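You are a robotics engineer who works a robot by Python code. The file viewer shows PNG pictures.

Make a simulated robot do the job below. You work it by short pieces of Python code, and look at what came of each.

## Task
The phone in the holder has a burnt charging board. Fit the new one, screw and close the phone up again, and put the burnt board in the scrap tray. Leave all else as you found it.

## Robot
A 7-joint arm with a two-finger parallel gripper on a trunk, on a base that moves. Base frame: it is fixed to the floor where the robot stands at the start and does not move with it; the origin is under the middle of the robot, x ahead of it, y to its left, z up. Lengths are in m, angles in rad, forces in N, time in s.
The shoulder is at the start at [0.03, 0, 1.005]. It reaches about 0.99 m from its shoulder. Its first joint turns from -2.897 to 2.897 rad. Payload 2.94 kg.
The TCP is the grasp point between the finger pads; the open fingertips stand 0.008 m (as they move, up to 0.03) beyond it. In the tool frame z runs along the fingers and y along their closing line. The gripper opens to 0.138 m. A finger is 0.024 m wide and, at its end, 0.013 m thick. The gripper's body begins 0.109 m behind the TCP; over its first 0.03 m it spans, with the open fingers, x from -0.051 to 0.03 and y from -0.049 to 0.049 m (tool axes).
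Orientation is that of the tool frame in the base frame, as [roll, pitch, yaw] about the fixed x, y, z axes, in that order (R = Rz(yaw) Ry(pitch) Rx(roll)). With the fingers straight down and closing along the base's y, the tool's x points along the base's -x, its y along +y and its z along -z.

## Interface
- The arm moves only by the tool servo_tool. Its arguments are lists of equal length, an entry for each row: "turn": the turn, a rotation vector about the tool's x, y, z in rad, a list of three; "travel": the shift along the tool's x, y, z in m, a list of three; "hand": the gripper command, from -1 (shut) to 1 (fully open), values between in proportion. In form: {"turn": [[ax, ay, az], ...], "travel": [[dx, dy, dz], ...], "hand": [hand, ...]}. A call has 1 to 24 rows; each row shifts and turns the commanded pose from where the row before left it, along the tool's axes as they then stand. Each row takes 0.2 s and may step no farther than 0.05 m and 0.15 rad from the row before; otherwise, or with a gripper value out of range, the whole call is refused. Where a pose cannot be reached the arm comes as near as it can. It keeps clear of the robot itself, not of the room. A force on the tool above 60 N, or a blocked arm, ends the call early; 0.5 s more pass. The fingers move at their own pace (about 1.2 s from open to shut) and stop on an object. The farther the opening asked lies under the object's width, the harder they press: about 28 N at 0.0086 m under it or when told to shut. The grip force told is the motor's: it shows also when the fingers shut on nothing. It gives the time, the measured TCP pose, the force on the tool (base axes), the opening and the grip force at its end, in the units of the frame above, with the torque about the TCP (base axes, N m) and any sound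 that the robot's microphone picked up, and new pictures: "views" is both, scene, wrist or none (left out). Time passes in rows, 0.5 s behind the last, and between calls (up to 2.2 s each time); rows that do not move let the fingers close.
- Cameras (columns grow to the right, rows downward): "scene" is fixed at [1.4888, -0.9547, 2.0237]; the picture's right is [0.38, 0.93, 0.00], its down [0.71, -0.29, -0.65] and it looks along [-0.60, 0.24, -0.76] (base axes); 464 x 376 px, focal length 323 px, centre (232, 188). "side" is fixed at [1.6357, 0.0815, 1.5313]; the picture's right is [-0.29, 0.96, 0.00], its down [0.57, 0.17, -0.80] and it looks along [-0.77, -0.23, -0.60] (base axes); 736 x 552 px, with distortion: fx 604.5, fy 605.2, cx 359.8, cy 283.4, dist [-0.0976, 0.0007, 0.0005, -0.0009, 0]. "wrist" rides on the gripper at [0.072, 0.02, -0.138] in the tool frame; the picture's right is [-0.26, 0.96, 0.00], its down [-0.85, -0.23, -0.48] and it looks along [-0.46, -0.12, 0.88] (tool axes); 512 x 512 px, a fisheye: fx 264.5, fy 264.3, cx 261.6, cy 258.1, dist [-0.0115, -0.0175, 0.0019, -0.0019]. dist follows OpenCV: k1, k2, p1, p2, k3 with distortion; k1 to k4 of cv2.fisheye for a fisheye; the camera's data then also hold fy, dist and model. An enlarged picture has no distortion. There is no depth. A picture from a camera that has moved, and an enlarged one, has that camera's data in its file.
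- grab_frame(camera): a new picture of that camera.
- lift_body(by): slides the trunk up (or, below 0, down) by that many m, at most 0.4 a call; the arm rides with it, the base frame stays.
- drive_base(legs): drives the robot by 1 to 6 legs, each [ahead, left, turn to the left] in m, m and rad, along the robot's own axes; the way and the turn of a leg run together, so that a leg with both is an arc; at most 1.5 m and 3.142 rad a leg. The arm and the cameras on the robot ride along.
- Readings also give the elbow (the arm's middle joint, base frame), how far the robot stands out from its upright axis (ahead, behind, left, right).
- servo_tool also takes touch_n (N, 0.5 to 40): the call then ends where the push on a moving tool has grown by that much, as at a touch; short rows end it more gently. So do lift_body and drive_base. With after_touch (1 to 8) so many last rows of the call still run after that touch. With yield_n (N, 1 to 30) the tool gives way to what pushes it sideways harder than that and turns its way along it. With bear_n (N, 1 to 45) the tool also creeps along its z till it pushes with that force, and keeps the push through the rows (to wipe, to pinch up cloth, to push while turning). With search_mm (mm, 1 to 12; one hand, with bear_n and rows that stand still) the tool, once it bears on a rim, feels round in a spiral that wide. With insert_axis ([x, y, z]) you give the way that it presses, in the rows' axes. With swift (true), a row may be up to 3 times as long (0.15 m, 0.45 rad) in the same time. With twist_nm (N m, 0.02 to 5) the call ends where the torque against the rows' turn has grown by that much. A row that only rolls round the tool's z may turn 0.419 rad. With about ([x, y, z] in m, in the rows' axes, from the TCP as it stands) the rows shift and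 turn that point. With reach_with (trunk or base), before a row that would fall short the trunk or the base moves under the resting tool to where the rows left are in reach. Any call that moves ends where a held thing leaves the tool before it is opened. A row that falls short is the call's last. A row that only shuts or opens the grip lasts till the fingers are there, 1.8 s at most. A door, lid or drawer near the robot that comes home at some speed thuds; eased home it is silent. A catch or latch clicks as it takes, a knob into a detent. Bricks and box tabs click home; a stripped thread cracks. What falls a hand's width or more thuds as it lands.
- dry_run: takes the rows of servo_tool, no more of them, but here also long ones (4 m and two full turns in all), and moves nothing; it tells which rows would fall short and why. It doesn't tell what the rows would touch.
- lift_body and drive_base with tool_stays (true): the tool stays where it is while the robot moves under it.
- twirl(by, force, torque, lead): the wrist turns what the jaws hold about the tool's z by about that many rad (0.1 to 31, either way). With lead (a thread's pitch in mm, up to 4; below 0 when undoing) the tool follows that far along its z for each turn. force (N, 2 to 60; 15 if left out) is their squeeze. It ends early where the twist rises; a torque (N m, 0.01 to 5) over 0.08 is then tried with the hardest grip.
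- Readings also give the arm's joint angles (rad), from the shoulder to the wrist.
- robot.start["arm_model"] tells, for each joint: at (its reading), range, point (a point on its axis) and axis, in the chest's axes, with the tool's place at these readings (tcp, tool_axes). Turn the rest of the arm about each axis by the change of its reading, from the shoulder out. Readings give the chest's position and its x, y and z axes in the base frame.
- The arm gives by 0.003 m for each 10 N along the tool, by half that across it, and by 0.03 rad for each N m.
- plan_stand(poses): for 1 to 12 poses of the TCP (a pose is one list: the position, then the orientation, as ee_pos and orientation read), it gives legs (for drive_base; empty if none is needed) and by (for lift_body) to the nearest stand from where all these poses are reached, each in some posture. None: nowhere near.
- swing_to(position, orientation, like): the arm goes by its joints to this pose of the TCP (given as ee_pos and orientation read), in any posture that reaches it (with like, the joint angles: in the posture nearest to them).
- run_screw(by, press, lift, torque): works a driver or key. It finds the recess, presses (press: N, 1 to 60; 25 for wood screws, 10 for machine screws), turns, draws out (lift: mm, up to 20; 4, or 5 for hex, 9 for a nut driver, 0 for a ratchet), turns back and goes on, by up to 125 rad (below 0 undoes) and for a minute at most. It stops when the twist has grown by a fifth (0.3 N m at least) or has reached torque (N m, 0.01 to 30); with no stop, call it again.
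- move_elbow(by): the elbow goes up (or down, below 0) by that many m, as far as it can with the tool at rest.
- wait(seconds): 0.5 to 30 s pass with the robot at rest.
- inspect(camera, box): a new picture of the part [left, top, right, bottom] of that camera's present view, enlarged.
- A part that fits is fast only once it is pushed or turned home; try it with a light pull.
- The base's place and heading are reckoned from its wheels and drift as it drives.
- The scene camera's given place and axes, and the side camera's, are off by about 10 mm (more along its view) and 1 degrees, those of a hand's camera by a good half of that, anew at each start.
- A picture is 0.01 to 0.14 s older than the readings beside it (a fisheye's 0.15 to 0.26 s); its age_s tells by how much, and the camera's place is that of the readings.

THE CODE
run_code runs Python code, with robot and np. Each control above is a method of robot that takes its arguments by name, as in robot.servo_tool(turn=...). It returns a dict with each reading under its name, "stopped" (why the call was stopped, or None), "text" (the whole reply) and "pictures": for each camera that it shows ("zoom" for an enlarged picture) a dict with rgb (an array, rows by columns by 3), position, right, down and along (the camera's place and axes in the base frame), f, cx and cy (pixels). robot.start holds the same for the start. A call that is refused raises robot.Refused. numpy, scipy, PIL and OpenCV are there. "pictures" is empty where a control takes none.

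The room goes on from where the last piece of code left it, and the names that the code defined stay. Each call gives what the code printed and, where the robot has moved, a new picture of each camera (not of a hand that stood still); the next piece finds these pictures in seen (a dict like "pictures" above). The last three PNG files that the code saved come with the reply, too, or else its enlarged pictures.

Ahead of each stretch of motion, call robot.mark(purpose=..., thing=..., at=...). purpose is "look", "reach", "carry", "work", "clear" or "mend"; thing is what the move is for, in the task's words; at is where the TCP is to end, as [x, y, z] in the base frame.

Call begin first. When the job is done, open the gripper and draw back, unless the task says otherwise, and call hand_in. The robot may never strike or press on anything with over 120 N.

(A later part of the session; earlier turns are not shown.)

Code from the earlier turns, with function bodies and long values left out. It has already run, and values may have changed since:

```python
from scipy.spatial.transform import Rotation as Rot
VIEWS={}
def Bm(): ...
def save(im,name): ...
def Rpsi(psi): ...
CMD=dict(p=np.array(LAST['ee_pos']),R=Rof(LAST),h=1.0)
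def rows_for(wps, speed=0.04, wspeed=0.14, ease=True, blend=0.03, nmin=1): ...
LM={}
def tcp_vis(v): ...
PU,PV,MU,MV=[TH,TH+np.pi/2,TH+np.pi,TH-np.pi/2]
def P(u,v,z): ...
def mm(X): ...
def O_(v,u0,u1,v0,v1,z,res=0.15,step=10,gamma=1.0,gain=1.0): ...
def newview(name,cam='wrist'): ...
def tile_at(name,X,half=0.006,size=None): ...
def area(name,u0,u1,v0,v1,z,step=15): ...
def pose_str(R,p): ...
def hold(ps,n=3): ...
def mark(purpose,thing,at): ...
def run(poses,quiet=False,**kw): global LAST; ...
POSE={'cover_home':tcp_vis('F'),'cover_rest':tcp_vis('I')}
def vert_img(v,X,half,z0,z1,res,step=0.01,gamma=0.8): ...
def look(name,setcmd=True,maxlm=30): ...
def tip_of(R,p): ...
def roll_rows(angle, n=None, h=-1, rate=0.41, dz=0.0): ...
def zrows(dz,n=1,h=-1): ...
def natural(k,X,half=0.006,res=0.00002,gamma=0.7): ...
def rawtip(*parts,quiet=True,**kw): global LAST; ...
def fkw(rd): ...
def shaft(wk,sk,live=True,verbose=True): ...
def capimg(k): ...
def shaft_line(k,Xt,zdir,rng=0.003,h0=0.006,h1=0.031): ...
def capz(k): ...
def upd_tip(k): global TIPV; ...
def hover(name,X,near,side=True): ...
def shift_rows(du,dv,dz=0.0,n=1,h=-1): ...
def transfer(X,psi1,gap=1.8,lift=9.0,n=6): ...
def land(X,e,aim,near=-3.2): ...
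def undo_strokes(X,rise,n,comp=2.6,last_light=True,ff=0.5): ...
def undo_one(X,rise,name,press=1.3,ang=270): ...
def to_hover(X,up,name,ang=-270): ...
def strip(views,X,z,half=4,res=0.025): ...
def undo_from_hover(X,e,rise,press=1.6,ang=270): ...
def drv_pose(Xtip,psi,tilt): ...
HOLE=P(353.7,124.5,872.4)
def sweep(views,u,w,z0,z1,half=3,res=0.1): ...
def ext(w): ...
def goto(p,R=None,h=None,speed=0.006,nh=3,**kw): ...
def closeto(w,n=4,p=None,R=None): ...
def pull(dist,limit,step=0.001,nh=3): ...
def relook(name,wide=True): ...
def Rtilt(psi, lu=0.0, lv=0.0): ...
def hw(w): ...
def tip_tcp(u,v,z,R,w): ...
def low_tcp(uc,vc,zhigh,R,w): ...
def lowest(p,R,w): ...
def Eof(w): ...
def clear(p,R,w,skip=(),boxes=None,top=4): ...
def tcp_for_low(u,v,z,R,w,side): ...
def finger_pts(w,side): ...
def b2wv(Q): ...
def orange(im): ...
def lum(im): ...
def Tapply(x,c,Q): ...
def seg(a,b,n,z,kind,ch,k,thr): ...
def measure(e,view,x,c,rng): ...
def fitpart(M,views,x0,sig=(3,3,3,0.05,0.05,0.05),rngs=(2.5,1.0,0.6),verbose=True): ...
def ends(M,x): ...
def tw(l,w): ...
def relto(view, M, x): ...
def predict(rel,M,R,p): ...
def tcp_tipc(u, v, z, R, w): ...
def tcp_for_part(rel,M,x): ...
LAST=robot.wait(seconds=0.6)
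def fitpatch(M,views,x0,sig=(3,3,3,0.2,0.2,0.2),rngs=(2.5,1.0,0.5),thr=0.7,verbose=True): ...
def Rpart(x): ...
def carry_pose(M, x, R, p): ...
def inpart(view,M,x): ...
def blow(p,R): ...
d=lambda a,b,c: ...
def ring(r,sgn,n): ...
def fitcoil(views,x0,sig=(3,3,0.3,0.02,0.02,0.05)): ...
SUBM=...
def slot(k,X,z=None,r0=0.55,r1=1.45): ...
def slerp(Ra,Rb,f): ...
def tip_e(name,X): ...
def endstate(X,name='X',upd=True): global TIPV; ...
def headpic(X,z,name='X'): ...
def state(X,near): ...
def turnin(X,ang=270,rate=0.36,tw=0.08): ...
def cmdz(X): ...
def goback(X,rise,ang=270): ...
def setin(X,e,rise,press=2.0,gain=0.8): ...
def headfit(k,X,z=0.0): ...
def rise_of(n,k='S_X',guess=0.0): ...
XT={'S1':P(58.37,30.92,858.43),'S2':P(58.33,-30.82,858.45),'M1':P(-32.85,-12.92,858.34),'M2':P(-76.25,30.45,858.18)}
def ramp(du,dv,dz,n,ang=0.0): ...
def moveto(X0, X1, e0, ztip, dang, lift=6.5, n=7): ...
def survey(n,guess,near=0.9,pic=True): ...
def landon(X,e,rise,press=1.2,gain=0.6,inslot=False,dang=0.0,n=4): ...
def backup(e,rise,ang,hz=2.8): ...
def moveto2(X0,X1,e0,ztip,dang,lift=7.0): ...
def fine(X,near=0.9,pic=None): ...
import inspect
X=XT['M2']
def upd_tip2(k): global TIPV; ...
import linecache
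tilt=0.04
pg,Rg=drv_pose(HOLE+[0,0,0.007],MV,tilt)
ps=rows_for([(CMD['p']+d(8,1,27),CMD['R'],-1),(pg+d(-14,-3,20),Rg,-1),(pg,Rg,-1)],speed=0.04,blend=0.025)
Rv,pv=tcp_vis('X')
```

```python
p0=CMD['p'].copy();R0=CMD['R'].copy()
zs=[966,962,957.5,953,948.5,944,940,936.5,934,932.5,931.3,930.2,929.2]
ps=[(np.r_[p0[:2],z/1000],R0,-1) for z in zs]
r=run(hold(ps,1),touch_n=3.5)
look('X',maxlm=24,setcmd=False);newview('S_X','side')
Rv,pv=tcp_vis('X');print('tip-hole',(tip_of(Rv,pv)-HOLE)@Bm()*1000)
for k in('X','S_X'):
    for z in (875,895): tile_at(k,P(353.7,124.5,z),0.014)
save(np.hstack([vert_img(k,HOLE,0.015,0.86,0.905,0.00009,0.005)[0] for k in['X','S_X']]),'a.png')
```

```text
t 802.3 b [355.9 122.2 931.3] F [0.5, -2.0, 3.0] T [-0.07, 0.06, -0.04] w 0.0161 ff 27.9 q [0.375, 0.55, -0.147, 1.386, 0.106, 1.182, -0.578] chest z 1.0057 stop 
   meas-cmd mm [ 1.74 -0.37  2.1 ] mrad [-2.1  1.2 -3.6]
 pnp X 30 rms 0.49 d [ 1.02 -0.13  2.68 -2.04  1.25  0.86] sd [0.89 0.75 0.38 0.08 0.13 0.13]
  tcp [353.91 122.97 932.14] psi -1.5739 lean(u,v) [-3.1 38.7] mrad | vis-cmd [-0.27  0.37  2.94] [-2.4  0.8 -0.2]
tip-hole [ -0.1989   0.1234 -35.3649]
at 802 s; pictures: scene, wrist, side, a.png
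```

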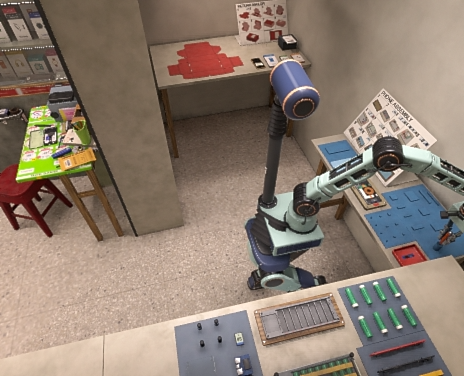

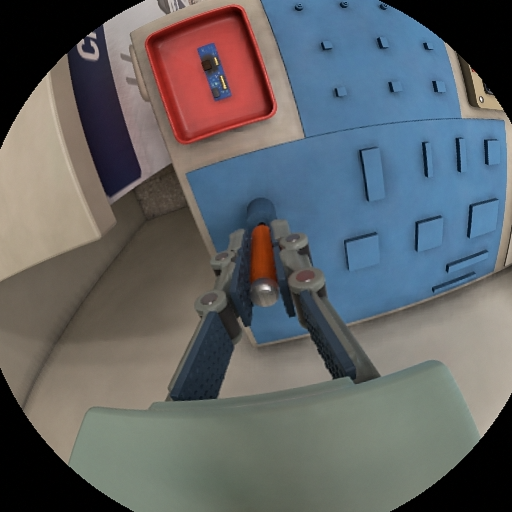

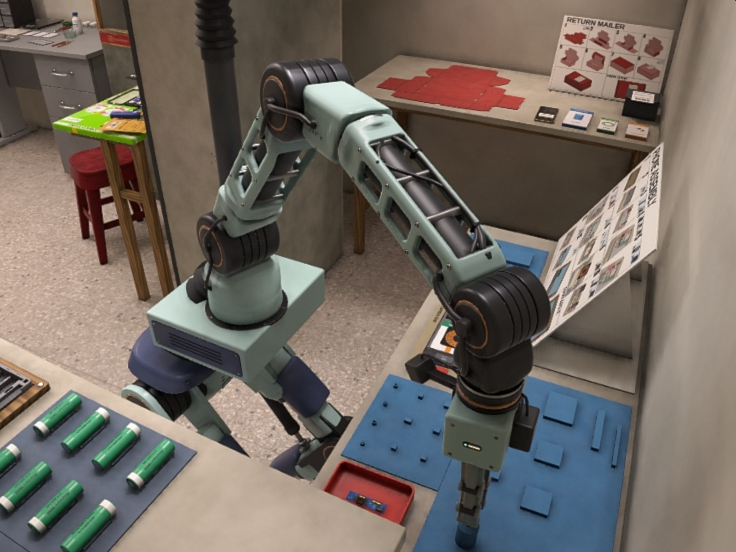

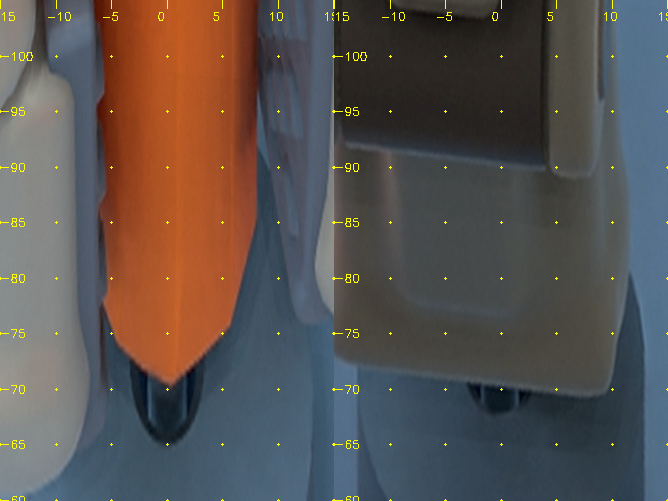

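```python
Rv,pv=tcp_vis('X')
mark('clear','screwdriver',pv+d(0,-32,22))
p0,R0=CMD['p'].copy()+d(0,0,1.5),CMD['R']
r=run([(p0,R0,hw(33))]*2,quiet=True)
Rc,pc=POSE['cover_rest'];print(pose_str(Rc,pc));print(pose_str(*POSE['cover_home']))
mark('reach','back cover of the phone',pc)
b0=mm(p0)
ps=rows_for([(P(b0[0],b0[1]-34,b0[2]+20),R0,hw(34)),(P(230,50,962),Rpsi(MV),hw(60)),(P(-165,11,935),Rpsi(MV),hw(92)),(pc+d(0,0,17),Rpsi(MV),hw(92))],speed=0.04,blend=0.025)
print(len(ps),[mm(q[0]).round(0).tolist() for q in ps])
r=run(hold(ps,3))
look('CV1');area('CV1',-225,-140,-78,95,846)
newview('S_CV1','side');area('S_CV1',-225,-140,-78,95,846,step=25);area('S_CV1',-85,85,-40,40,857,step=25)
for z in (880,915,950): tile_at('S_CV1',P(353.7,124.5,z),0.014)
save(O_('CV1',-245,-115,-90,110,846.0,0.2,10),'a.png')
save(vert_img('S_CV1',HOLE,0.03,0.83,0.97,0.0002,0.01)[0],'b.png')
```

```text
tcp [-181.25   10.08  871.54] psi -1.5667 lean(u,v) [ 2.1 -0.7] mrad
tcp [ -1.33   0.   884.85] psi 0.0051 lean(u,v) [-3.4  0.9] mrad
17 [[354.0, 105.0, 941.0], [335.0, 83.0, 952.0], [297.0, 71.0, 956.0], [259.0, 59.0, 959.0], [221.0, 50.0, 961.0], [181.0, 45.0, 959.0], [142.0, 41.0, 956.0], [102.0, 37.0, 953.0], [63.0, 33.0, 951.0], [23.0, 30.0, 948.0], [-16.0, 26.0, 945.0], [-56.0, 22.0, 942.0], [-95.0, 18.0, 940.0], [-135.0, 14.0, 937.0], [-167.0, 11.0, 925.0], [-177.0, 10.0, 900.0], [-181.0, 10.0, 889.0]]
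t 807.1 b [-180.8    9.6  887.8] F [0.0, -0.4, 0.3] T [0.03, -0.01, -0.02] w 0.0918 ff 0.1 q [-0.452, 0.356, 0.241, 1.833, -0.105, 0.967, 0.688] chest z 1.0057 stop 
    mean force : [-0.08, 0.07, -0.11]
   meas-cmd mm [ 0.47 -0.51 -0.74] mrad [ 0.  -3.6  4.6]
 pnp CV1 27 rms 0.47 d [ 0.29 -1.42  3.01  0.28 -1.22 -0.33] sd [0.5  0.25 0.23 0.04 0.05 0.05]
  tcp [-180.15    8.1   887.81] psi -1.5635 lean(u,v) [6.1 0.2] mrad | vis-cmd [ 1.1  -1.98 -0.73] [ 0.1 -6.1  7.3]
at 807 s; pictures: scene, wrist, side, a.png, b.png
```

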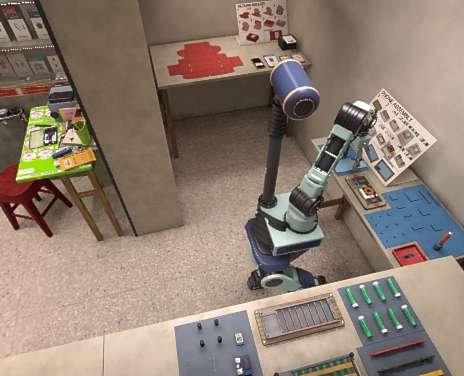

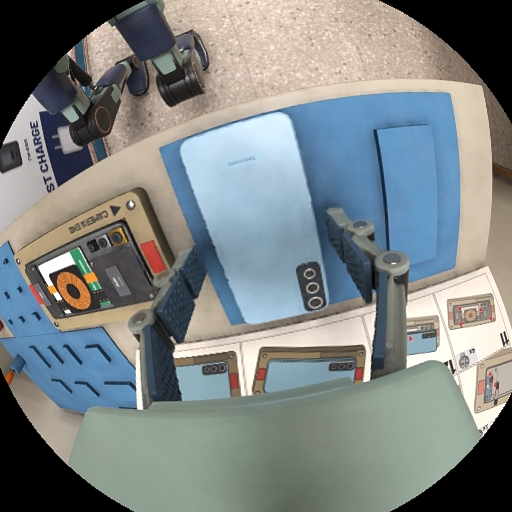

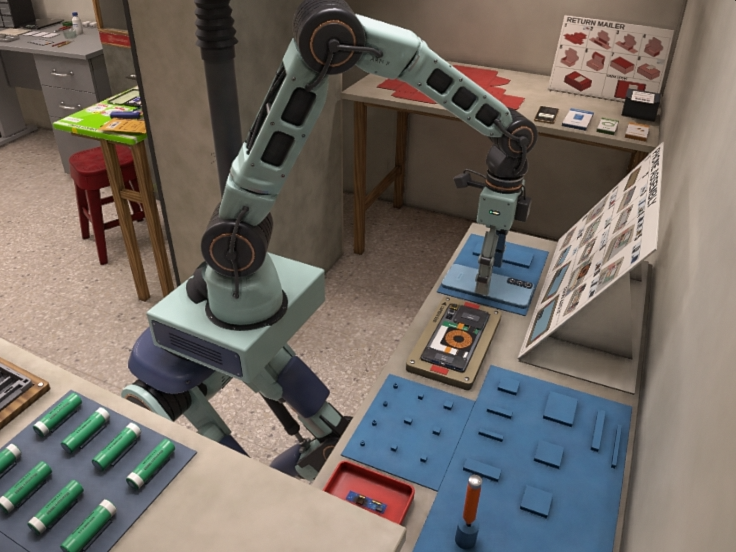

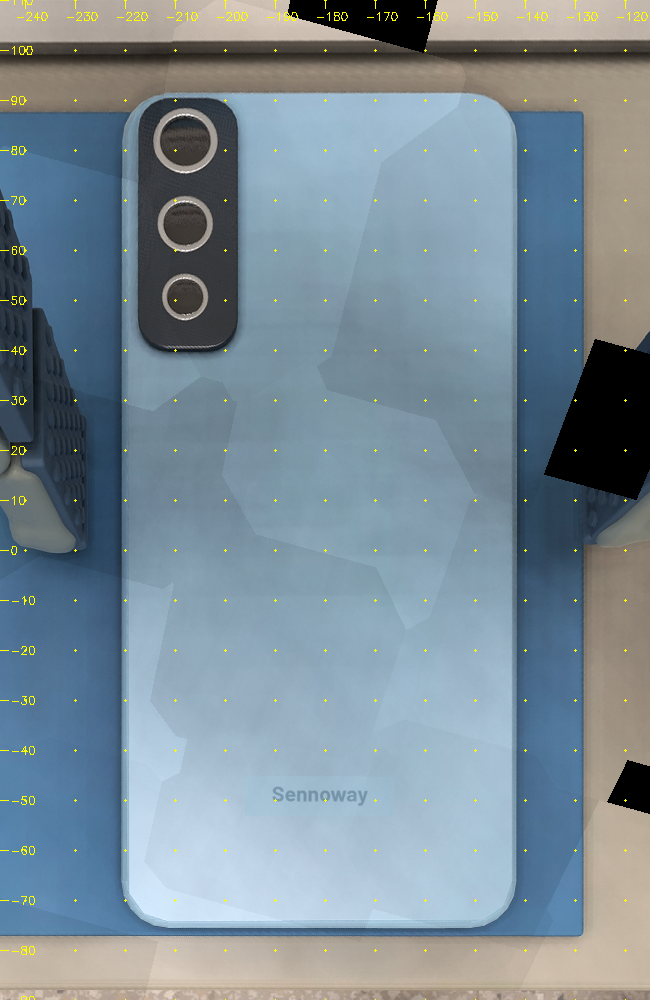

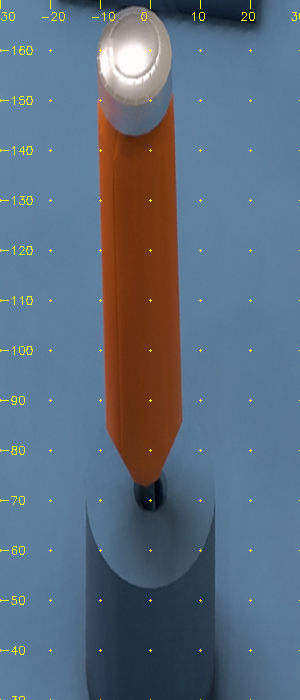

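```python
a=O_('S_J',-92,92,-45,45,857.1,0.16,10,gamma=0.75);b=O_('S_CV1',-92,92,-45,45,857.1,0.16,10,gamma=0.75)
save(np.vstack([a,b]),'a.png')
p=robot.inspect(camera='scene',box=[340,85,440,185])['pictures']['zoom'];save(np.ascontiguousarray(p['rgb']),'b.png')
print([k for k in VIEWS if len(k)<=2 or k.startswith('P')][:60])
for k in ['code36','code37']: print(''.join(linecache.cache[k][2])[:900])
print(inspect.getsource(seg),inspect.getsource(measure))
```

```text
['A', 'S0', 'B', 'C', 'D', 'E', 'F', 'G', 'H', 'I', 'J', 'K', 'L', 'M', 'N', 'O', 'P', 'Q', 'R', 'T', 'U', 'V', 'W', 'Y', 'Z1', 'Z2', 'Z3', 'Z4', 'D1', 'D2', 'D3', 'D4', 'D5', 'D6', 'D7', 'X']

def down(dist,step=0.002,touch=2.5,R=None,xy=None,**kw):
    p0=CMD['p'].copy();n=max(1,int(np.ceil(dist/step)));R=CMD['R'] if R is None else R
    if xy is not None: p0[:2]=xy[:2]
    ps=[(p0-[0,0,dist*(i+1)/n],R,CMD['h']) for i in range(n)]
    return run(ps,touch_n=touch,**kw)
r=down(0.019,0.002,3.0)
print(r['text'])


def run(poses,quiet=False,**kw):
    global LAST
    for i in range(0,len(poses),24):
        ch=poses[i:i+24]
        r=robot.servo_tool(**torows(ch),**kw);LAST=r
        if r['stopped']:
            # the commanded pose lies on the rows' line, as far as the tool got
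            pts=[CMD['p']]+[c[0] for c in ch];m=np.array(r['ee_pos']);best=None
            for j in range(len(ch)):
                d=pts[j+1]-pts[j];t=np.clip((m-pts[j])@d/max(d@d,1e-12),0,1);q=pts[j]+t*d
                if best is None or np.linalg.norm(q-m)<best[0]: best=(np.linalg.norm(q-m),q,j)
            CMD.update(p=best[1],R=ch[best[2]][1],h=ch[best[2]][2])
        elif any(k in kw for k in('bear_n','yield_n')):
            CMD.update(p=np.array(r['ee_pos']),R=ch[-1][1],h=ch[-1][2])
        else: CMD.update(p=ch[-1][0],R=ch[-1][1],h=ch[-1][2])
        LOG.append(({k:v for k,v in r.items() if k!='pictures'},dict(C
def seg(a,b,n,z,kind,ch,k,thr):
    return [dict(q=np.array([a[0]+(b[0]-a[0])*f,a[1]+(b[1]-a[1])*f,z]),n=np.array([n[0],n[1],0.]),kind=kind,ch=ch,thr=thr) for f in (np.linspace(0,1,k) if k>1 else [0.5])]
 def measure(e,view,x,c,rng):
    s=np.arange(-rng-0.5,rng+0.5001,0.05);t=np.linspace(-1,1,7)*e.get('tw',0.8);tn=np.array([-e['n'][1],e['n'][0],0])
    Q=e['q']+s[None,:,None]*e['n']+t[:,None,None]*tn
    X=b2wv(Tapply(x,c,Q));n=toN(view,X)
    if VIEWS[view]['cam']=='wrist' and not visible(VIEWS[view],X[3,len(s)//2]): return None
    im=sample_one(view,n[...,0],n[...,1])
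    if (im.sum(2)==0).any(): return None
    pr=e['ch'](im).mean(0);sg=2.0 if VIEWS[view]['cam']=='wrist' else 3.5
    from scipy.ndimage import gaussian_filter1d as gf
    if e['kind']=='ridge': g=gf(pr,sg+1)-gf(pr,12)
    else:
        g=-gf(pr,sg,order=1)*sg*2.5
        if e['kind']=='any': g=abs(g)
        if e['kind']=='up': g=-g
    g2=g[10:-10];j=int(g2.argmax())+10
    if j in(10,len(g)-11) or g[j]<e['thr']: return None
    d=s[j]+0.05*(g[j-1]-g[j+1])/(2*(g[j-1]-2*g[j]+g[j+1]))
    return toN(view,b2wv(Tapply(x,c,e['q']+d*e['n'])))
at 807 s; pictures: a.png, b.png
```

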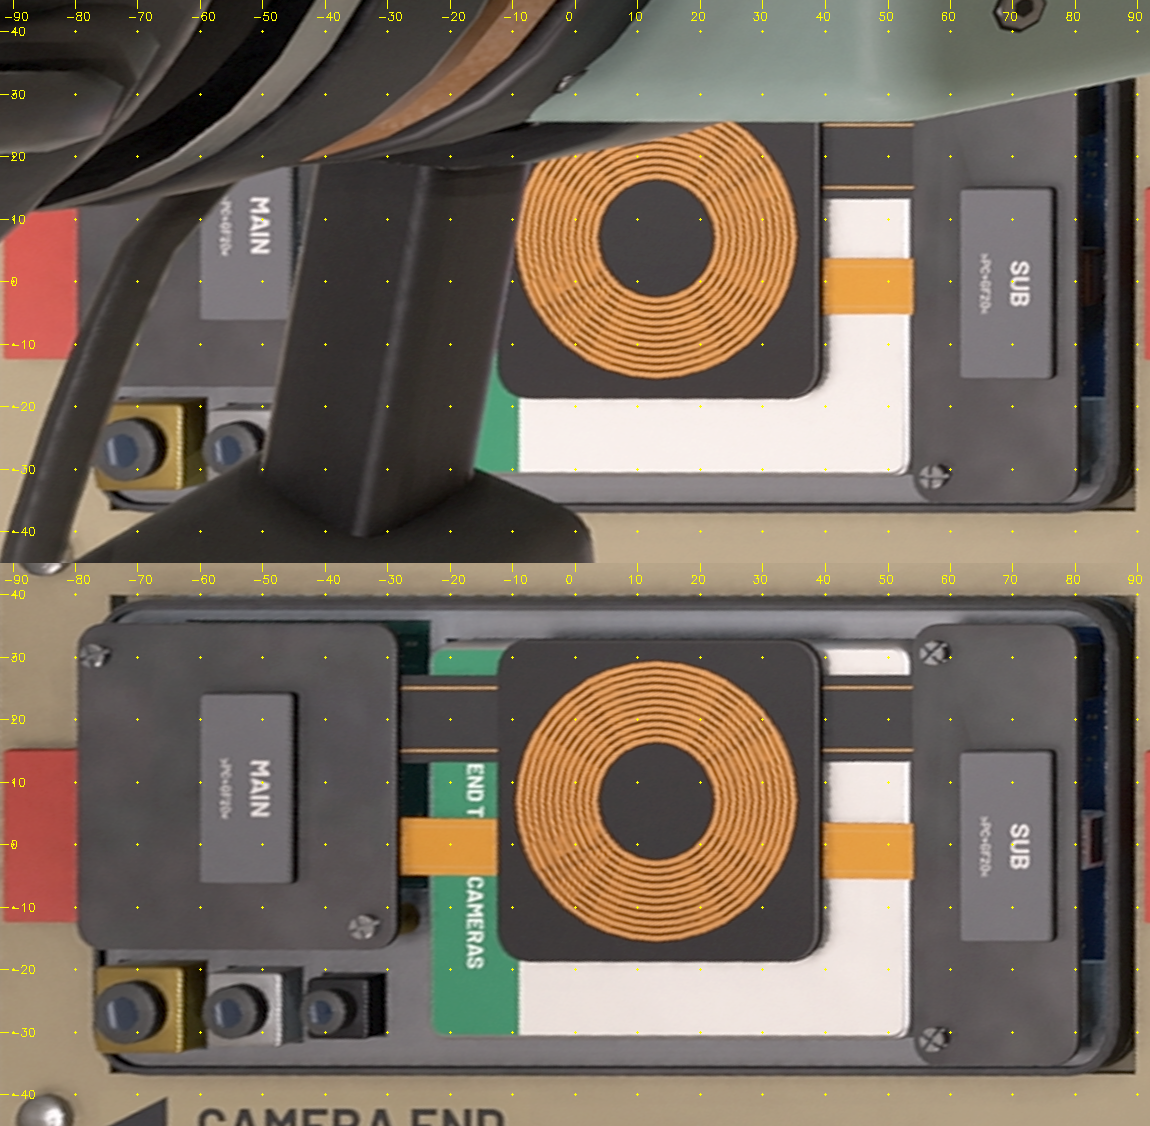

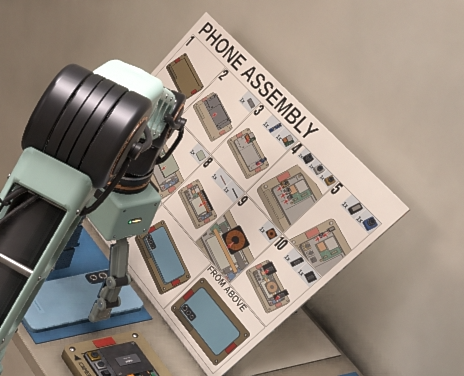

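```python
save(np.vstack([O_(k,-95,95,-50,50,859.6,0.17,10,gamma=0.9) for k in ('D','F')]),'a.png')
for k in 'CDEFGHI': print(k,pose_str(*tcp_vis(k)),len(VIEWS[k]['tiles']))
print({n:mm(LM[n]['X']) for n in LM if 'lens' in n or 'senno' in n})
print([ (e_['kind'],e_['thr']) for e_ in SUBM['e'][:2]])
```

```text
C tcp [ -4.1    2.51 906.99] psi -0.0025 lean(u,v) [-4.2  2.2] mrad 42
D tcp [ -5.09   1.71 905.82] psi 0.0157 lean(u,v) [-4.2  2.7] mrad 36
E tcp [ -1.19   0.97 883.21] psi -0.0023 lean(u,v) [4.6 0.3] mrad 25
F tcp [ -1.33   0.01 884.92] psi 0.0057 lean(u,v) [-3.1  0.9] mrad 31
G tcp [ -1.38   0.3  904.98] psi 0.0057 lean(u,v) [-3.   0.2] mrad 31
H tcp [-182.25    9.61  885.77] psi -1.5688 lean(u,v) [ 2.3 -3.3] mrad 44
I tcp [-181.24   10.05  871.52] psi -1.5665 lean(u,v) [ 2.1 -0.7] mrad 20
{'m_senno': array([ 57.82,  -0.05, 859.64]), 'm_lens3': array([-40.72, -26.77, 861.44]), 'senno': array([ 57.32,   2.12, 859.71])}
[('any', 0.04), ('any', 0.04)]
at 807 s; pictures: a.png
```

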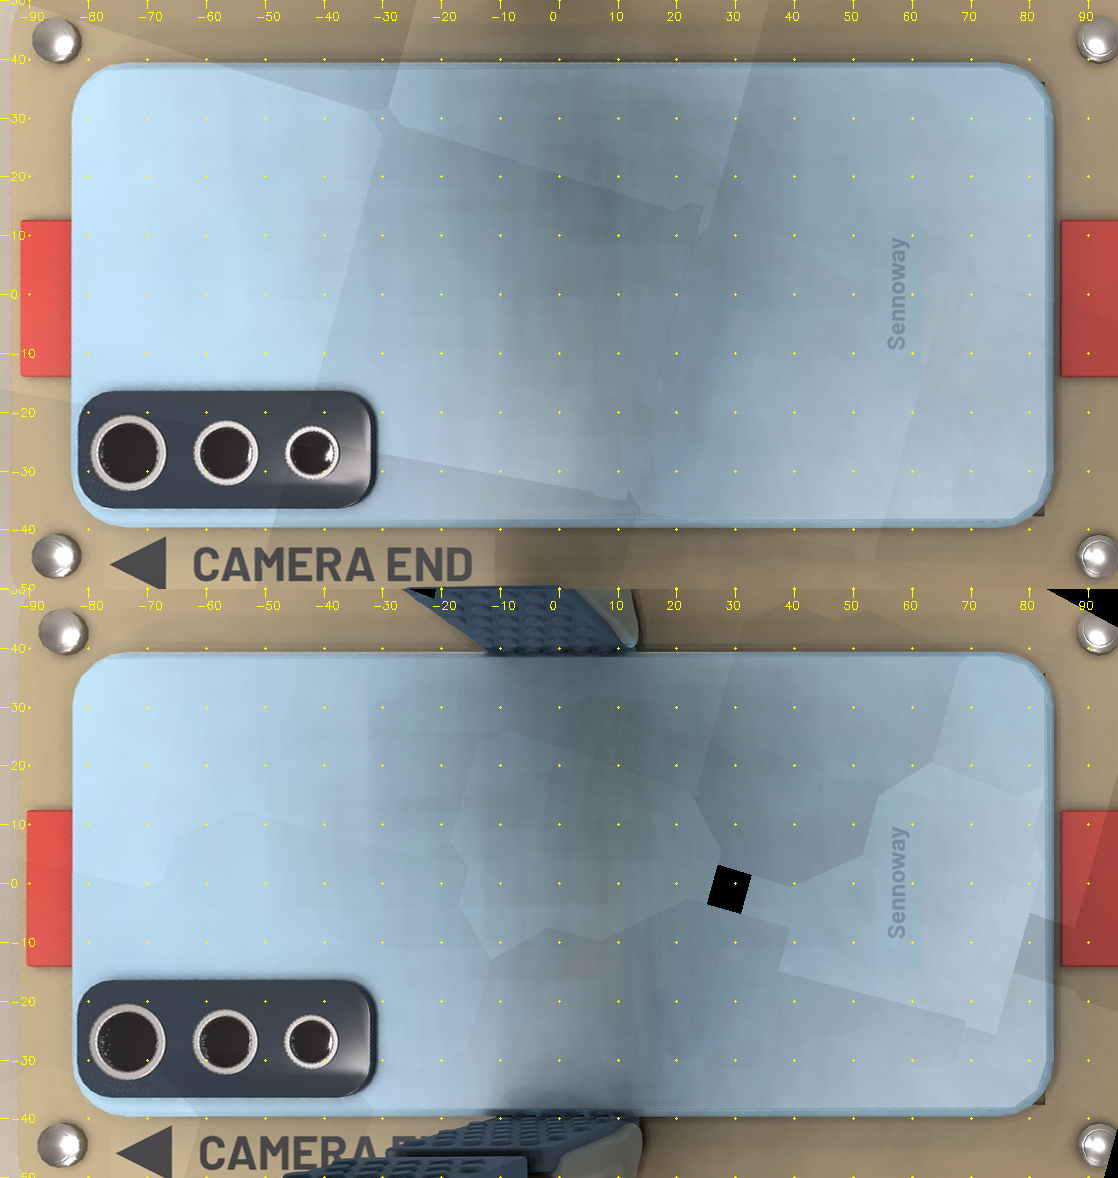

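```python
COVP=dict(c=np.array([0,0,859.6]),ref='F',f=[(-40.72,-26.77,861.44,5.5),(-55.35,-26.77,861.44,6.3),(-71.7,-26.77,861.44,7.2),(57.8,-5.0,859.64,4.0),(57.8,0,859.64,4.0),(57.8,5.2,859.64,4.0)])
ch=lambda im:im.astype(float).mean(-1)/255.
chb=lambda im:(im[...,2].astype(float)*0.6+im[...,1]*0.4)/255.
E=[]
for sg in (1,-1):
    E+=seg((-70,39.45*sg),(-25,39.45*sg),(0,sg),858.7,'any',chb,8,0.03)+seg((22,39.45*sg),(70,39.45*sg),(0,sg),858.7,'any',chb,8,0.03)
E+=seg((-82.8,-28),(-82.8,28),(-1,0),859.6,'any',chb,9,0.03)
for (u,v,r_) in ((-40.72,-26.77,4.6),(-55.35,-26.77,5.45),(-71.7,-26.77,6.35)):
    for a in np.linspace(0,2*np.pi,10,endpoint=False):
        E.append(dict(q=np.array([u+r_*np.cos(a),v+r_*np.sin(a),861.44]),n=np.array([np.cos(a),np.sin(a),0]),kind='down',ch=ch,thr=0.05,tw=0.4))
COVE=dict(c=np.array([0,0,859.6]),e=E)
for k in ('F','D','E'):
    print(k);fitpatch(COVP,[k],np.zeros(6),sig=(2,2,2,.03,.03,.03),rngs=(1.0,0.5));fitpart(COVE,[k],np.zeros(6),sig=(2,2,2,.03,.03,.03),rngs=(0.8,0.5))
x0=np.array([-181.2,8.5,-13.3,0,0,-np.pi/2])
print('rest');xp=fitpatch(COVP,['CV1'],x0,sig=(2,2,2,.03,.03,.03));xe=fitpart(COVE,['CV1'],xp,sig=(2,2,2,.03,.03,.03),rngs=(0.8,0.5))
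xp2=fitpatch(COVP,['CV1','S_CV1'],xp,sig=(2,2,2,.03,.03,.03),rngs=(1.0,0.5))
relF=relto('F',COVP,np.zeros(6))
for x_ in (xp,xe,xp2): print(pose_str(*tcp_for_part(relF,COVP,x_)))
```

```text
F
  patchfit {'F': 6} med 0.00 t [ 0. -0. -0.] rot mrad [-0.  0. -0.] sd [0.08 0.04 0.52] [18.5  4.   1. ]
  fit {'F': 71} med 0.027 t [ 0.84 -0.09  1.05] rot mrad [-0.9 -2.6 -0.4] sd [0.08 0.02 0.06] [1.2 0.8 0.3]
D
  patchfit {'D': 6} med 0.39 t [ 0.03 -0.02  0.34] rot mrad [ 5.7 -1.3 -0.5] sd [0.07 0.03 0.59] [21.   4.6  0.9]
  fit {'D': 71} med 0.021 t [ 0.77 -0.11  1.31] rot mrad [-0.7 -2.9 -0.6] sd [0.08 0.02 0.06] [1.4 0.9 0.3]
E
  patchfit {'E': 6} med 0.20 t [ 0.03 -0.    0.03] rot mrad [ 1.9  0.2 -0. ] sd [0.07 0.04 0.53] [18.8  4.1  1. ]
  fit {'E': 56} med 0.042 t [ 0.71 -0.12  1.04] rot mrad [ 1.  -4.1 -0.5] sd [0.11 0.03 0.09] [1.7 1.  0.5]
rest
  patchfit {'CV1': 6} med 0.15 t [-181.18    8.62  -13.71] rot mrad [    7.4    -1.9 -1571.7] sd [0.04 0.08 0.55] [16.  14.2  0.9]
  fit {'CV1': 71} med 0.019 t [-181.26    7.72  -12.42] rot mrad [   -1.2     0.3 -1572.1] sd [0.02 0.09 0.06] [1.  1.4 0.2]
  patchfit {'CV1': 6, 'S_CV1': 6} med 0.32 t [-181.18    8.59  -13.55] rot mrad [    7.7    -5.  -1572. ] sd [0.03 0.03 0.19] [12.4  7.9  0.4]
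tcp [-181.31    9.86  871.22] psi -1.5660 lean(u,v) [6.9 6.6] mrad
tcp [-181.23    9.06  872.5 ] psi -1.5664 lean(u,v) [-0.   2.5] mrad
tcp [-181.38    9.88  871.37] psi -1.5663 lean(u,v) [9.  4.9] mrad
at 807 s; pictures: none, as the robot has not moved
```

```python
xF=fitpart(COVE,['F'],np.zeros(6),sig=(2,2,2,.03,.03,.03),rngs=(0.8,0.5),verbose=False)
for e_ in COVE['e']: e_['q']=Tapply(xF,COVE['c'],e_['q'])
fitpart(COVE,['F'],np.zeros(6),sig=(2,2,2,.03,.03,.03),rngs=(0.8,0.5))
xe=fitpart(COVE,['CV1'],xp,sig=(2,2,2,.03,.03,.03),rngs=(0.8,0.5))
Rg,pg=tcp_for_part(relF,COVP,xe);print(pose_str(Rg,pg))
mark('reach','back cover of the phone',pg)
ps=rows_for([(pg+d(0,0,6),Rg,hw(90)),(pg,Rg,hw(86))],speed=0.005,blend=0.002)
r=run(hold(ps,3),touch_n=6)
look('CV2',setcmd=False);area('CV2',-225,-140,-78,95,846)
xe2=fitpart(COVE,['CV2'],xe,sig=(2,2,2,.03,.03,.03),rngs=(0.8,0.5))
print(pose_str(*tcp_for_part(relF,COVP,xe2)))
save(O_('CV2',-245,-115,-30,50,846.0,0.12,10),'a.png')
```

```text
fit {'F': 71} med 0.027 t [ 0. -0.  0.] rot mrad [-0.  0.  0.] sd [0.08 0.02 0.06] [1.2 0.8 0.3]
  fit {'CV1': 71} med 0.019 t [-181.17    8.55  -13.46] rot mrad [    1.5     1.6 -1571.7] sd [0.01 0.09 0.06] [1.  1.4 0.2]
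tcp [-181.15    9.83  871.46] psi -1.5660 lean(u,v) [0.8 5.1] mrad
t 808.9 b [-180.7   10.1  872.3] F [0.8, -0.1, 0.7] T [-0.03, 0.0, 0.0] w 0.0865 ff 0.1 q [-0.457, 0.377, 0.234, 1.854, -0.115, 0.918, 0.702] chest z 1.0057 stop 
    mean force : [0.27, 0.19, -0.36]
   meas-cmd mm [0.5  0.27 0.84] mrad [ 0.9 -1.8 -7.2]
 pnp CV2 25 rms 0.62 d [ 1.82 -0.05  2.16  0.38 -0.58  0.19] sd [0.49 0.25 0.27 0.05 0.04 0.05]
  tcp [-180.34    9.57  872.39] psi -1.5695 lean(u,v) [2.  8.4] mrad | vis-cmd [ 0.81 -0.26  0.93] [ 3.3 -1.1 -3.5]
  fit {'CV2': 71} med 0.019 t [-181.15    8.49  -13.56] rot mrad [   -2.1     4.4 -1571.8] sd [0.01 0.09 0.06] [1.  1.5 0.2]
tcp [-181.03    9.79  871.37] psi -1.5661 lean(u,v) [-3.3  4.6] mrad
at 809 s; pictures: scene, wrist, side, a.png
```

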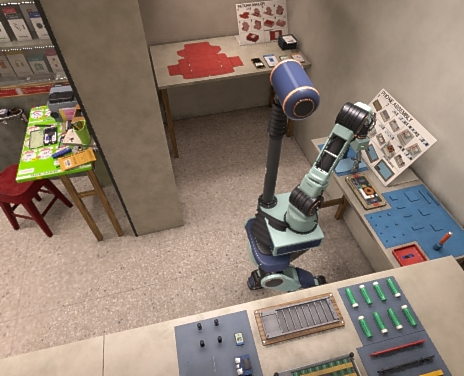

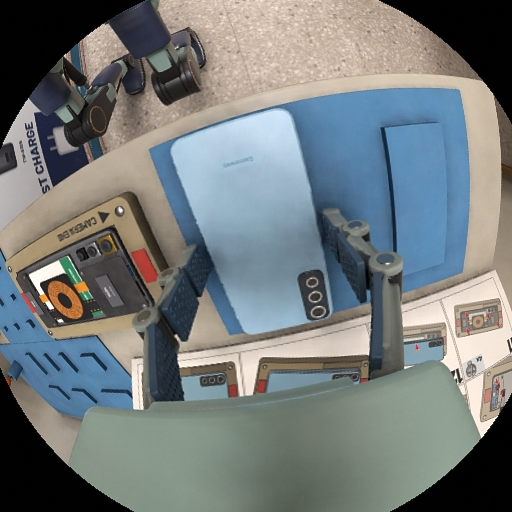

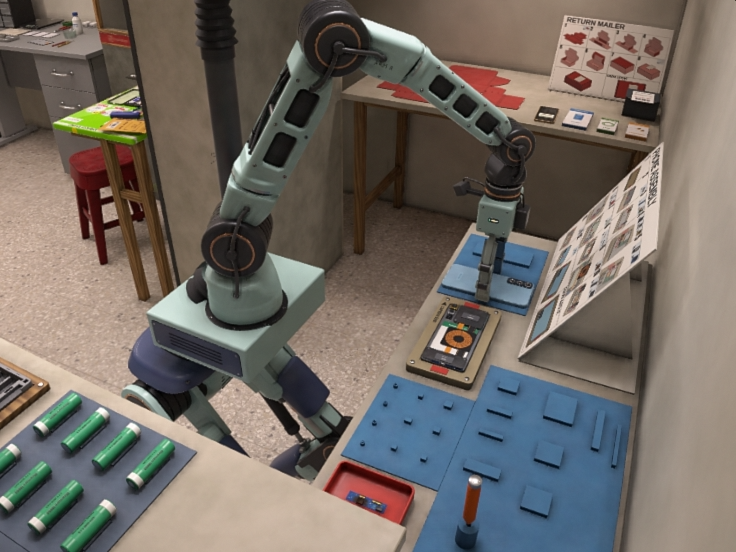

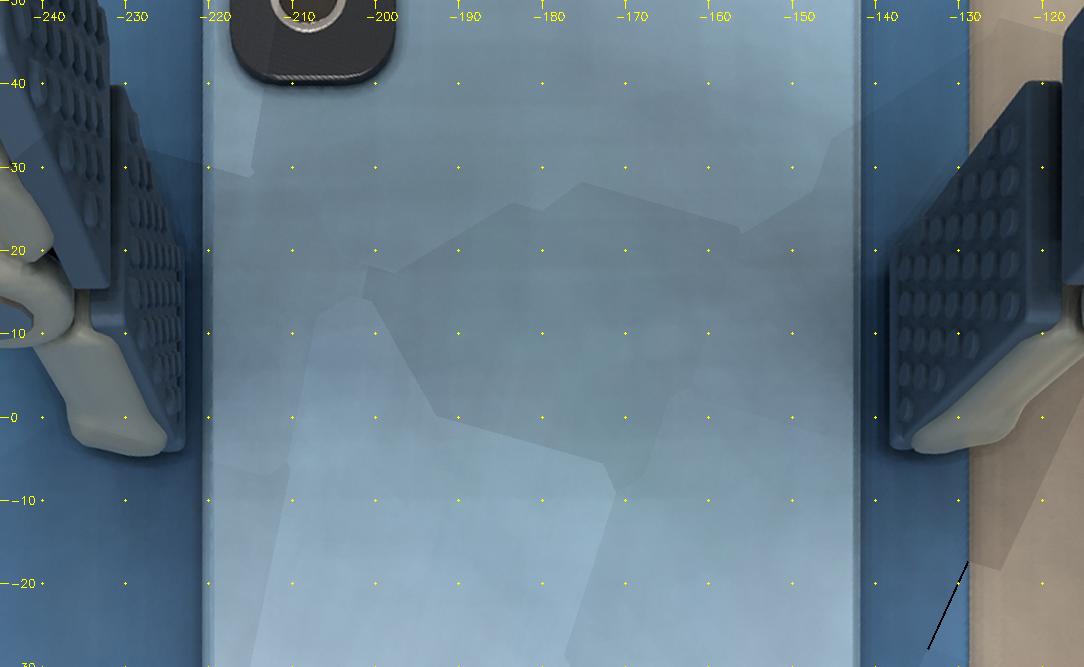

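```python
Rv,pv=tcp_vis('CV2')
p0=CMD['p']+d(-0.8,0,0);R0=CMD['R']
r=run([(p0,R0,hw(82))]+[(p0,R0,hw(70))]*3)
look('CV3');area('CV3',-225,-140,-78,95,846)
xe3=fitpart(COVE,['CV3'],xe2,sig=(2,2,2,.03,.03,.03),rngs=(1.2,0.5))
rel=relto('CV3',COVE,xe3)
Rh,ph=tcp_for_part(rel,COVE,np.zeros(6));print('home',pose_str(Rh,ph))
if LAST['width']>0.076 and LAST['finger_force']>15:
    mark('carry','back cover to the phone',ph)
    p0=CMD['p'].copy();h=CMD['h']
    ps=rows_for([(p0+d(0,0,15),CMD['R'],h),(P(-168,8,914),Rpsi(MV+0.1),h),(P(-25,0,917),Rpsi(PU-0.15),h),(ph+d(0,0,12),Rh,h)],speed=0.03,blend=0.02)
    print(len(ps))
    r=run(hold(ps,3))
    print([n for n in LM if not LM[n].get('off') and abs(mm(LM[n]['X'])[0])<86 and abs(mm(LM[n]['X'])[1])<41])
    for n in LM:
        b=mm(LM[n]['X'])
        if abs(b[0])<86 and abs(b[1])<41: LM[n]['off']=True
    look('CV4');area('CV4',-85,85,-40,40,872)
    xg=predict(rel,COVE,*tcp_vis('CV4'));print(np.round(xg,3))
    xe4=fitpart(COVE,['CV4'],xg,sig=(2,2,2,.03,.03,.03),rngs=(1.2,0.5))
    newview('S_CV4','side');area('S_CV4',-90,90,-45,45,862,step=25)
    save(natural('S_CV4',P(0,0,862),half=0.075,res=0.00016),'a.png')
```

```text
t 810.3 b [-181.2   10.2  872.5] F [-1.0, 0.0, 0.5] T [-0.02, -0.04, -0.01] w 0.0801 ff 24.4 q [-0.459, 0.377, 0.234, 1.85, -0.115, 0.92, 0.703] chest z 1.0057 stop 
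    mean force : [-0.16, 0.02, 0.09]
   meas-cmd mm [0.77 0.39 1.04] mrad [ 0.9 -1.8 -7.2]
 pnp CV3 25 rms 0.66 d [ 1.72 -0.24  1.84  0.32 -0.59  0.19] sd [0.48 0.25 0.27 0.06 0.04 0.05]
  tcp [-180.9     9.67  872.59] psi -1.5700 lean(u,v) [2.3 8.3] mrad | vis-cmd [ 1.05 -0.16  1.13] [ 3.2 -1.4 -4. ]
  fit {'CV3': 70} med 0.020 t [-180.86    8.35  -13.48] rot mrad [   -2.6     5.8 -1571.3] sd [0.02 0.09 0.06] [1.1 1.6 0.3]
home tcp [ -1.38  -0.19 886.07] psi 0.0013 lean(u,v) [-6.3  7.6] mrad
14
t 814.1 b [ -1.3   0.8 898.8] F [-0.7, -0.5, 0.0] T [0.01, 0.0, 0.0] w 0.0801 ff 24.5 q [0.037, 0.136, 0.312, 2.103, -0.037, 0.901, -1.321] chest z 1.0057 stop 
    mean force : [0.04, -0.36, -0.12]
   meas-cmd mm [0.12 0.95 0.73] mrad [-1.   7.7 -0.5]
['m_senno', 'm_lens3', 'bt1', 'bt2', 'bt3']
 pnp CV4 29 rms 0.34 d [-4.56 -7.02  1.8  -1.38 -0.57 -0.25] sd [0.43 0.4  0.22 0.04 0.04 0.05]
  tcp [ -2.46  -0.24 898.11] psi 0.0036 lean(u,v) [-6.2  2.4] mrad | vis-cmd [-1.08 -0.06  0.04] [-5.2 -0.1  2.3]
[-1.08  -0.191 12.041 -0.005 -0.     0.002]
  fit {'CV4': 71} med 0.029 t [-1.29 -0.22 11.86] rot mrad [ 2.2 -1.1  2.2] sd [0.08 0.02 0.06] [1.2 0.8 0.3]
at 814 s; pictures: scene, wrist, side, a.png
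```

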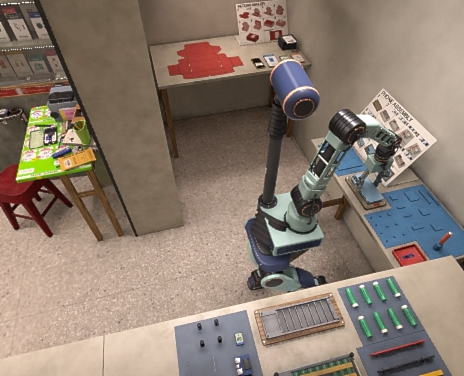

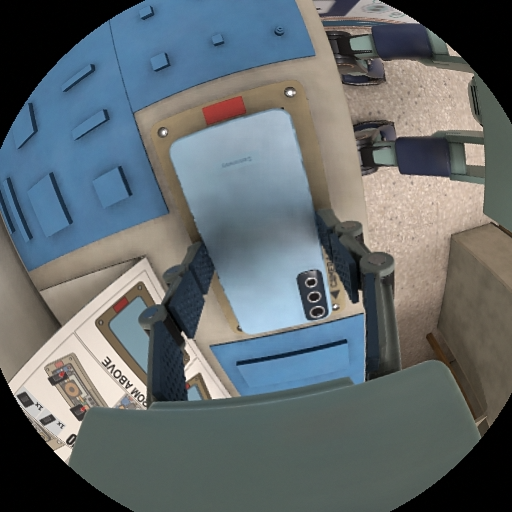

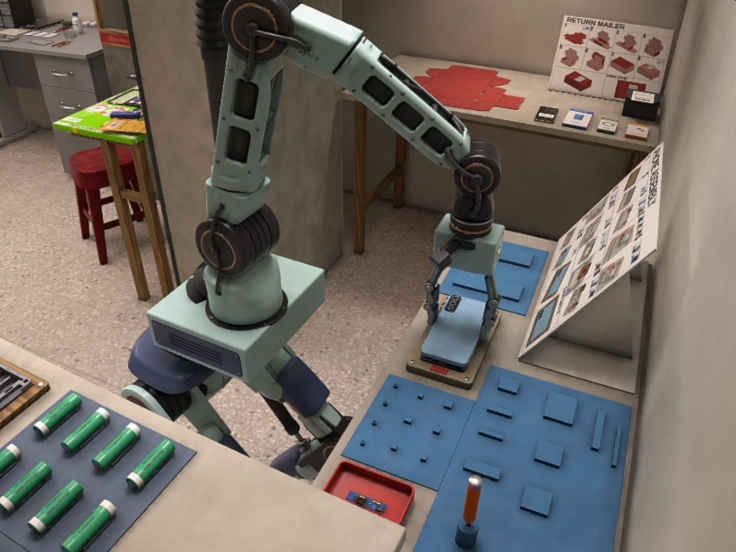

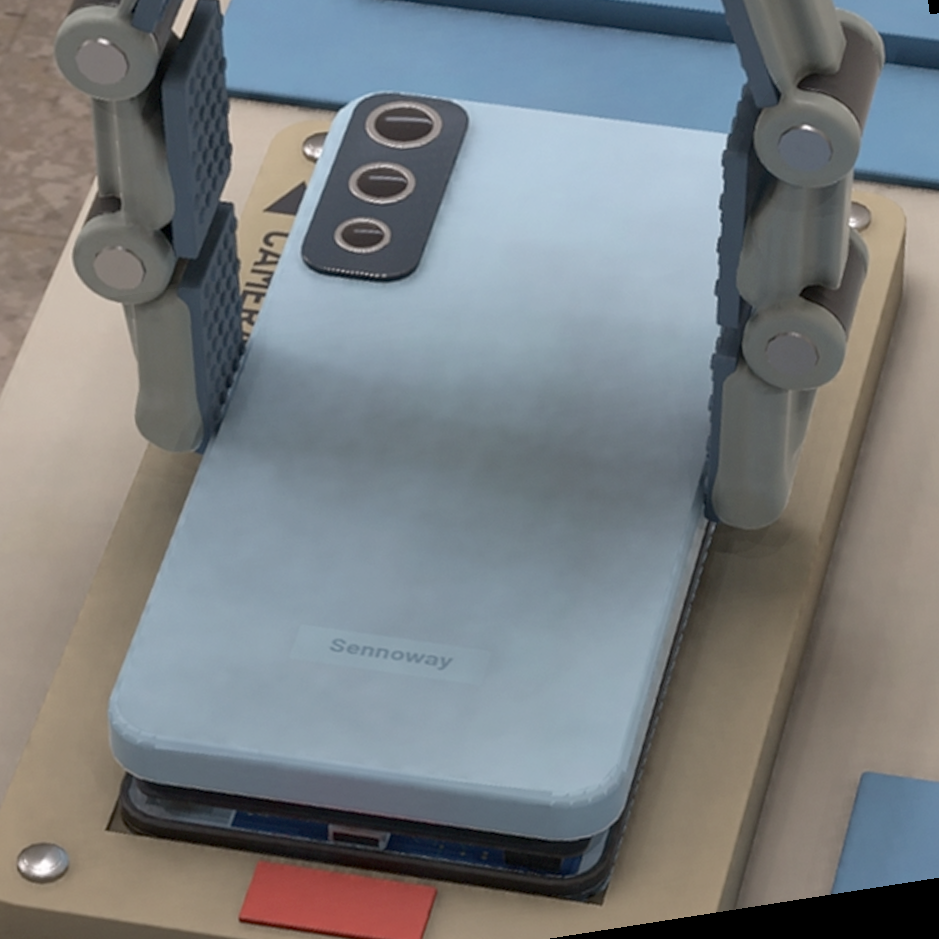

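```python
rel=relto('CV4',COVE,xe4)
Rh,ph=tcp_for_part(rel,COVE,np.zeros(6));print('home',pose_str(Rh,ph))
r=goto(ph+d(0,0,6.5),Rh,speed=0.002,nh=4,touch_n=4)
look('CV5',setcmd=False);area('CV5',-85,85,-40,40,866)
xe5=fitpart(COVE,['CV5'],predict(rel,COVE,*tcp_vis('CV5')),sig=(2,2,2,.03,.03,.03),rngs=(1.0,0.5))
newview('S_CV5','side');area('S_CV5',-90,90,-45,45,862,step=25)
xs=fitpatch(COVP,['CV5','S_CV5'],xe5,sig=(2,2,2,.01,.03,.03),rngs=(1.0,0.5))
save(natural('S_CV5',P(40,0,858),half=0.06,res=0.00016),'a.png')
```

```text
home tcp [ -1.14   0.04 886.25] psi 0.0014 lean(u,v) [-7.4  0.2] mrad
t 816.1 b [ -0.4  -0.2 890.1] F [0.1, 0.1, -0.1] T [0.0, -0.05, 0.01] w 0.0801 ff 24.0 q [0.038, 0.147, 0.311, 2.115, -0.04, 0.88, -1.321] chest z 1.0057 stop 
    mean force : [0.14, 0.2, -0.2]
   meas-cmd mm [ 0.74 -0.25 -2.65] mrad [ 6.3  6.6 -0.7]
 pnp CV5 29 rms 0.63 d [-1.09  0.69  3.03  0.12 -0.07  0.3 ] sd [0.41 0.39 0.22 0.04 0.03 0.04]
  tcp [ -0.18  -0.58 890.56] psi 0.0036 lean(u,v) [-14.5   4.4] mrad | vis-cmd [ 0.96 -0.62 -2.2 ] [4.2 7.2 2.2]
  fit {'CV5': 71} med 0.040 t [ 0.92 -0.51  4.42] rot mrad [0.4 7.2 2.2] sd [0.09 0.02 0.06] [1.2 0.8 0.3]
  patchfit {'CV5': 6, 'S_CV5': 6} med 0.49 t [ 0.92 -0.53  4.45] rot mrad [-0.5  5.8  2.4] sd [0.04 0.03 0.14] [8.3 2.1 0.4]
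at 816 s; pictures: scene, wrist, side, a.png
```

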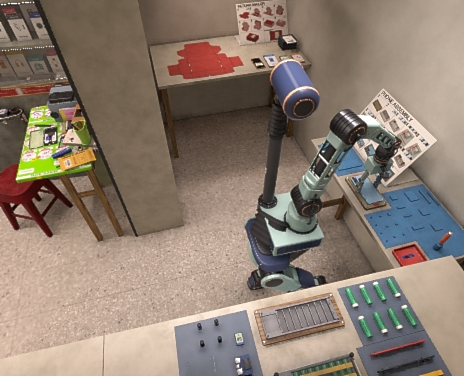

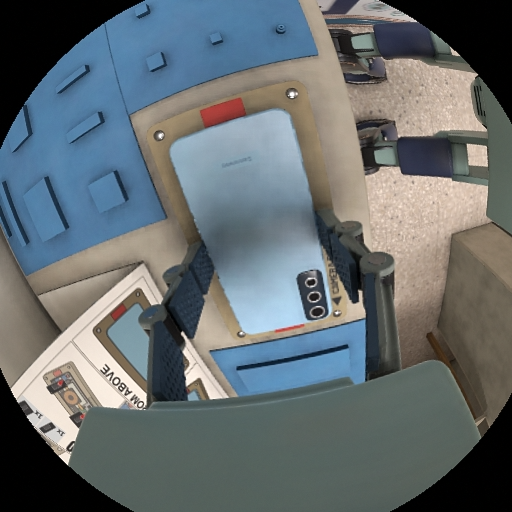

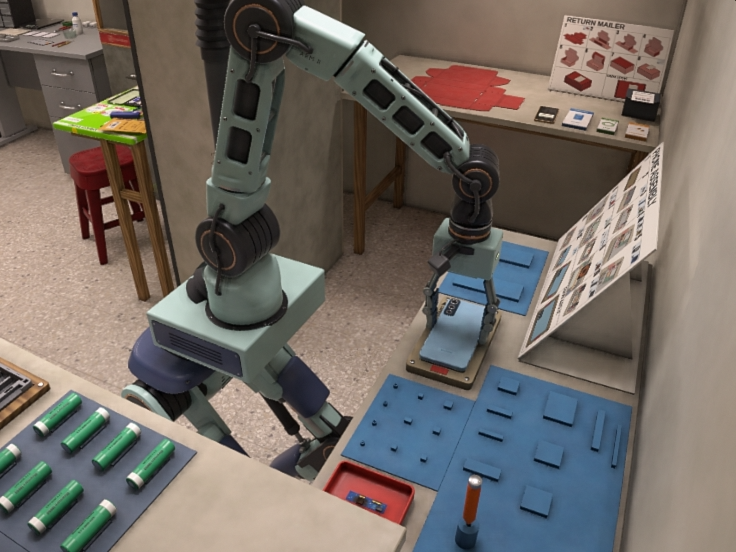

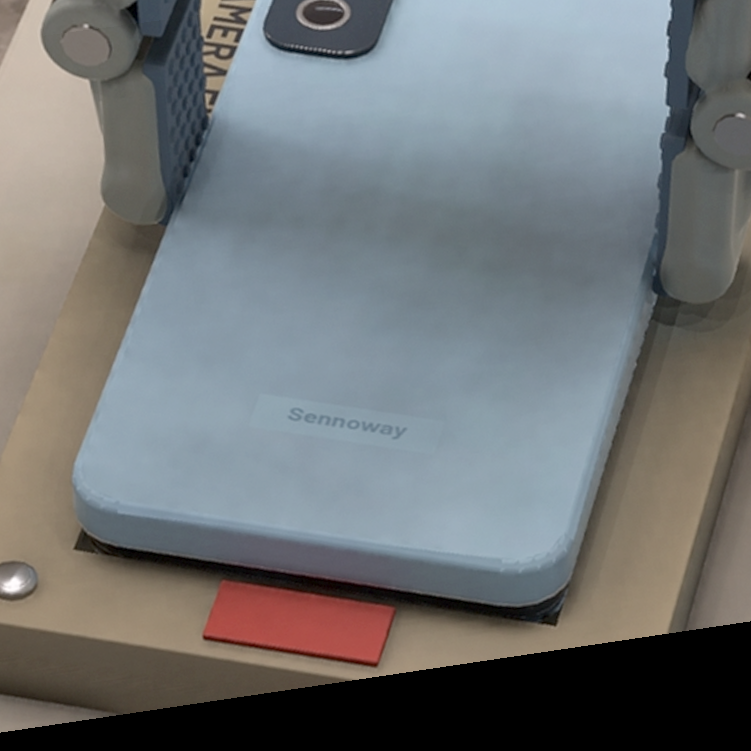

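```python
Rn=Rot.from_rotvec(Bm()@np.array([0,-0.005,-0.002])).as_matrix()@CMD['R']
r=goto(CMD['p']+d(-0.85,0.5,-1.0),Rn,speed=0.0006,nh=4,touch_n=4)
look('CV6',setcmd=False);area('CV6',-85,85,-40,40,863)
xe6=fitpart(COVE,['CV6'],predict(rel,COVE,*tcp_vis('CV6')),sig=(2,2,2,.03,.03,.03),rngs=(1.0,0.5))
newview('S_CV6','side');area('S_CV6',-90,90,-45,45,862,step=25)
save(natural('S_CV6',P(40,0,858),half=0.06,res=0.00016),'a.png')
```

```text
t 817.9 b [ -1.    1.  890.5] F [-0.5, 0.6, -0.6] T [0.01, 0.0, 0.03] w 0.0801 ff 23.9 q [0.03, 0.154, 0.311, 2.107, -0.052, 0.885, -1.306] chest z 1.0057 stop 
    mean force : [-0.43, 0.04, -0.01]
   meas-cmd mm [ 1.    0.47 -1.25] mrad [1.3 4.6 0.4]
 pnp CV6 28 rms 0.41 d [-0.87  0.58  3.6  -0.48  0.06  0.15] sd [0.41 0.4  0.23 0.04 0.03 0.04]
  tcp [ -1.08   0.78 890.52] psi 0.0033 lean(u,v) [-6.   2.1] mrad | vis-cmd [ 0.91  0.25 -1.23] [1.9 3.6 3.8]
  fit {'CV6': 71} med 0.033 t [0.13 0.78 4.29] rot mrad [ 1.5 -2.1  1.7] sd [0.09 0.02 0.06] [1.2 0.8 0.3]
at 818 s; pictures: scene, wrist, side, a.png
```

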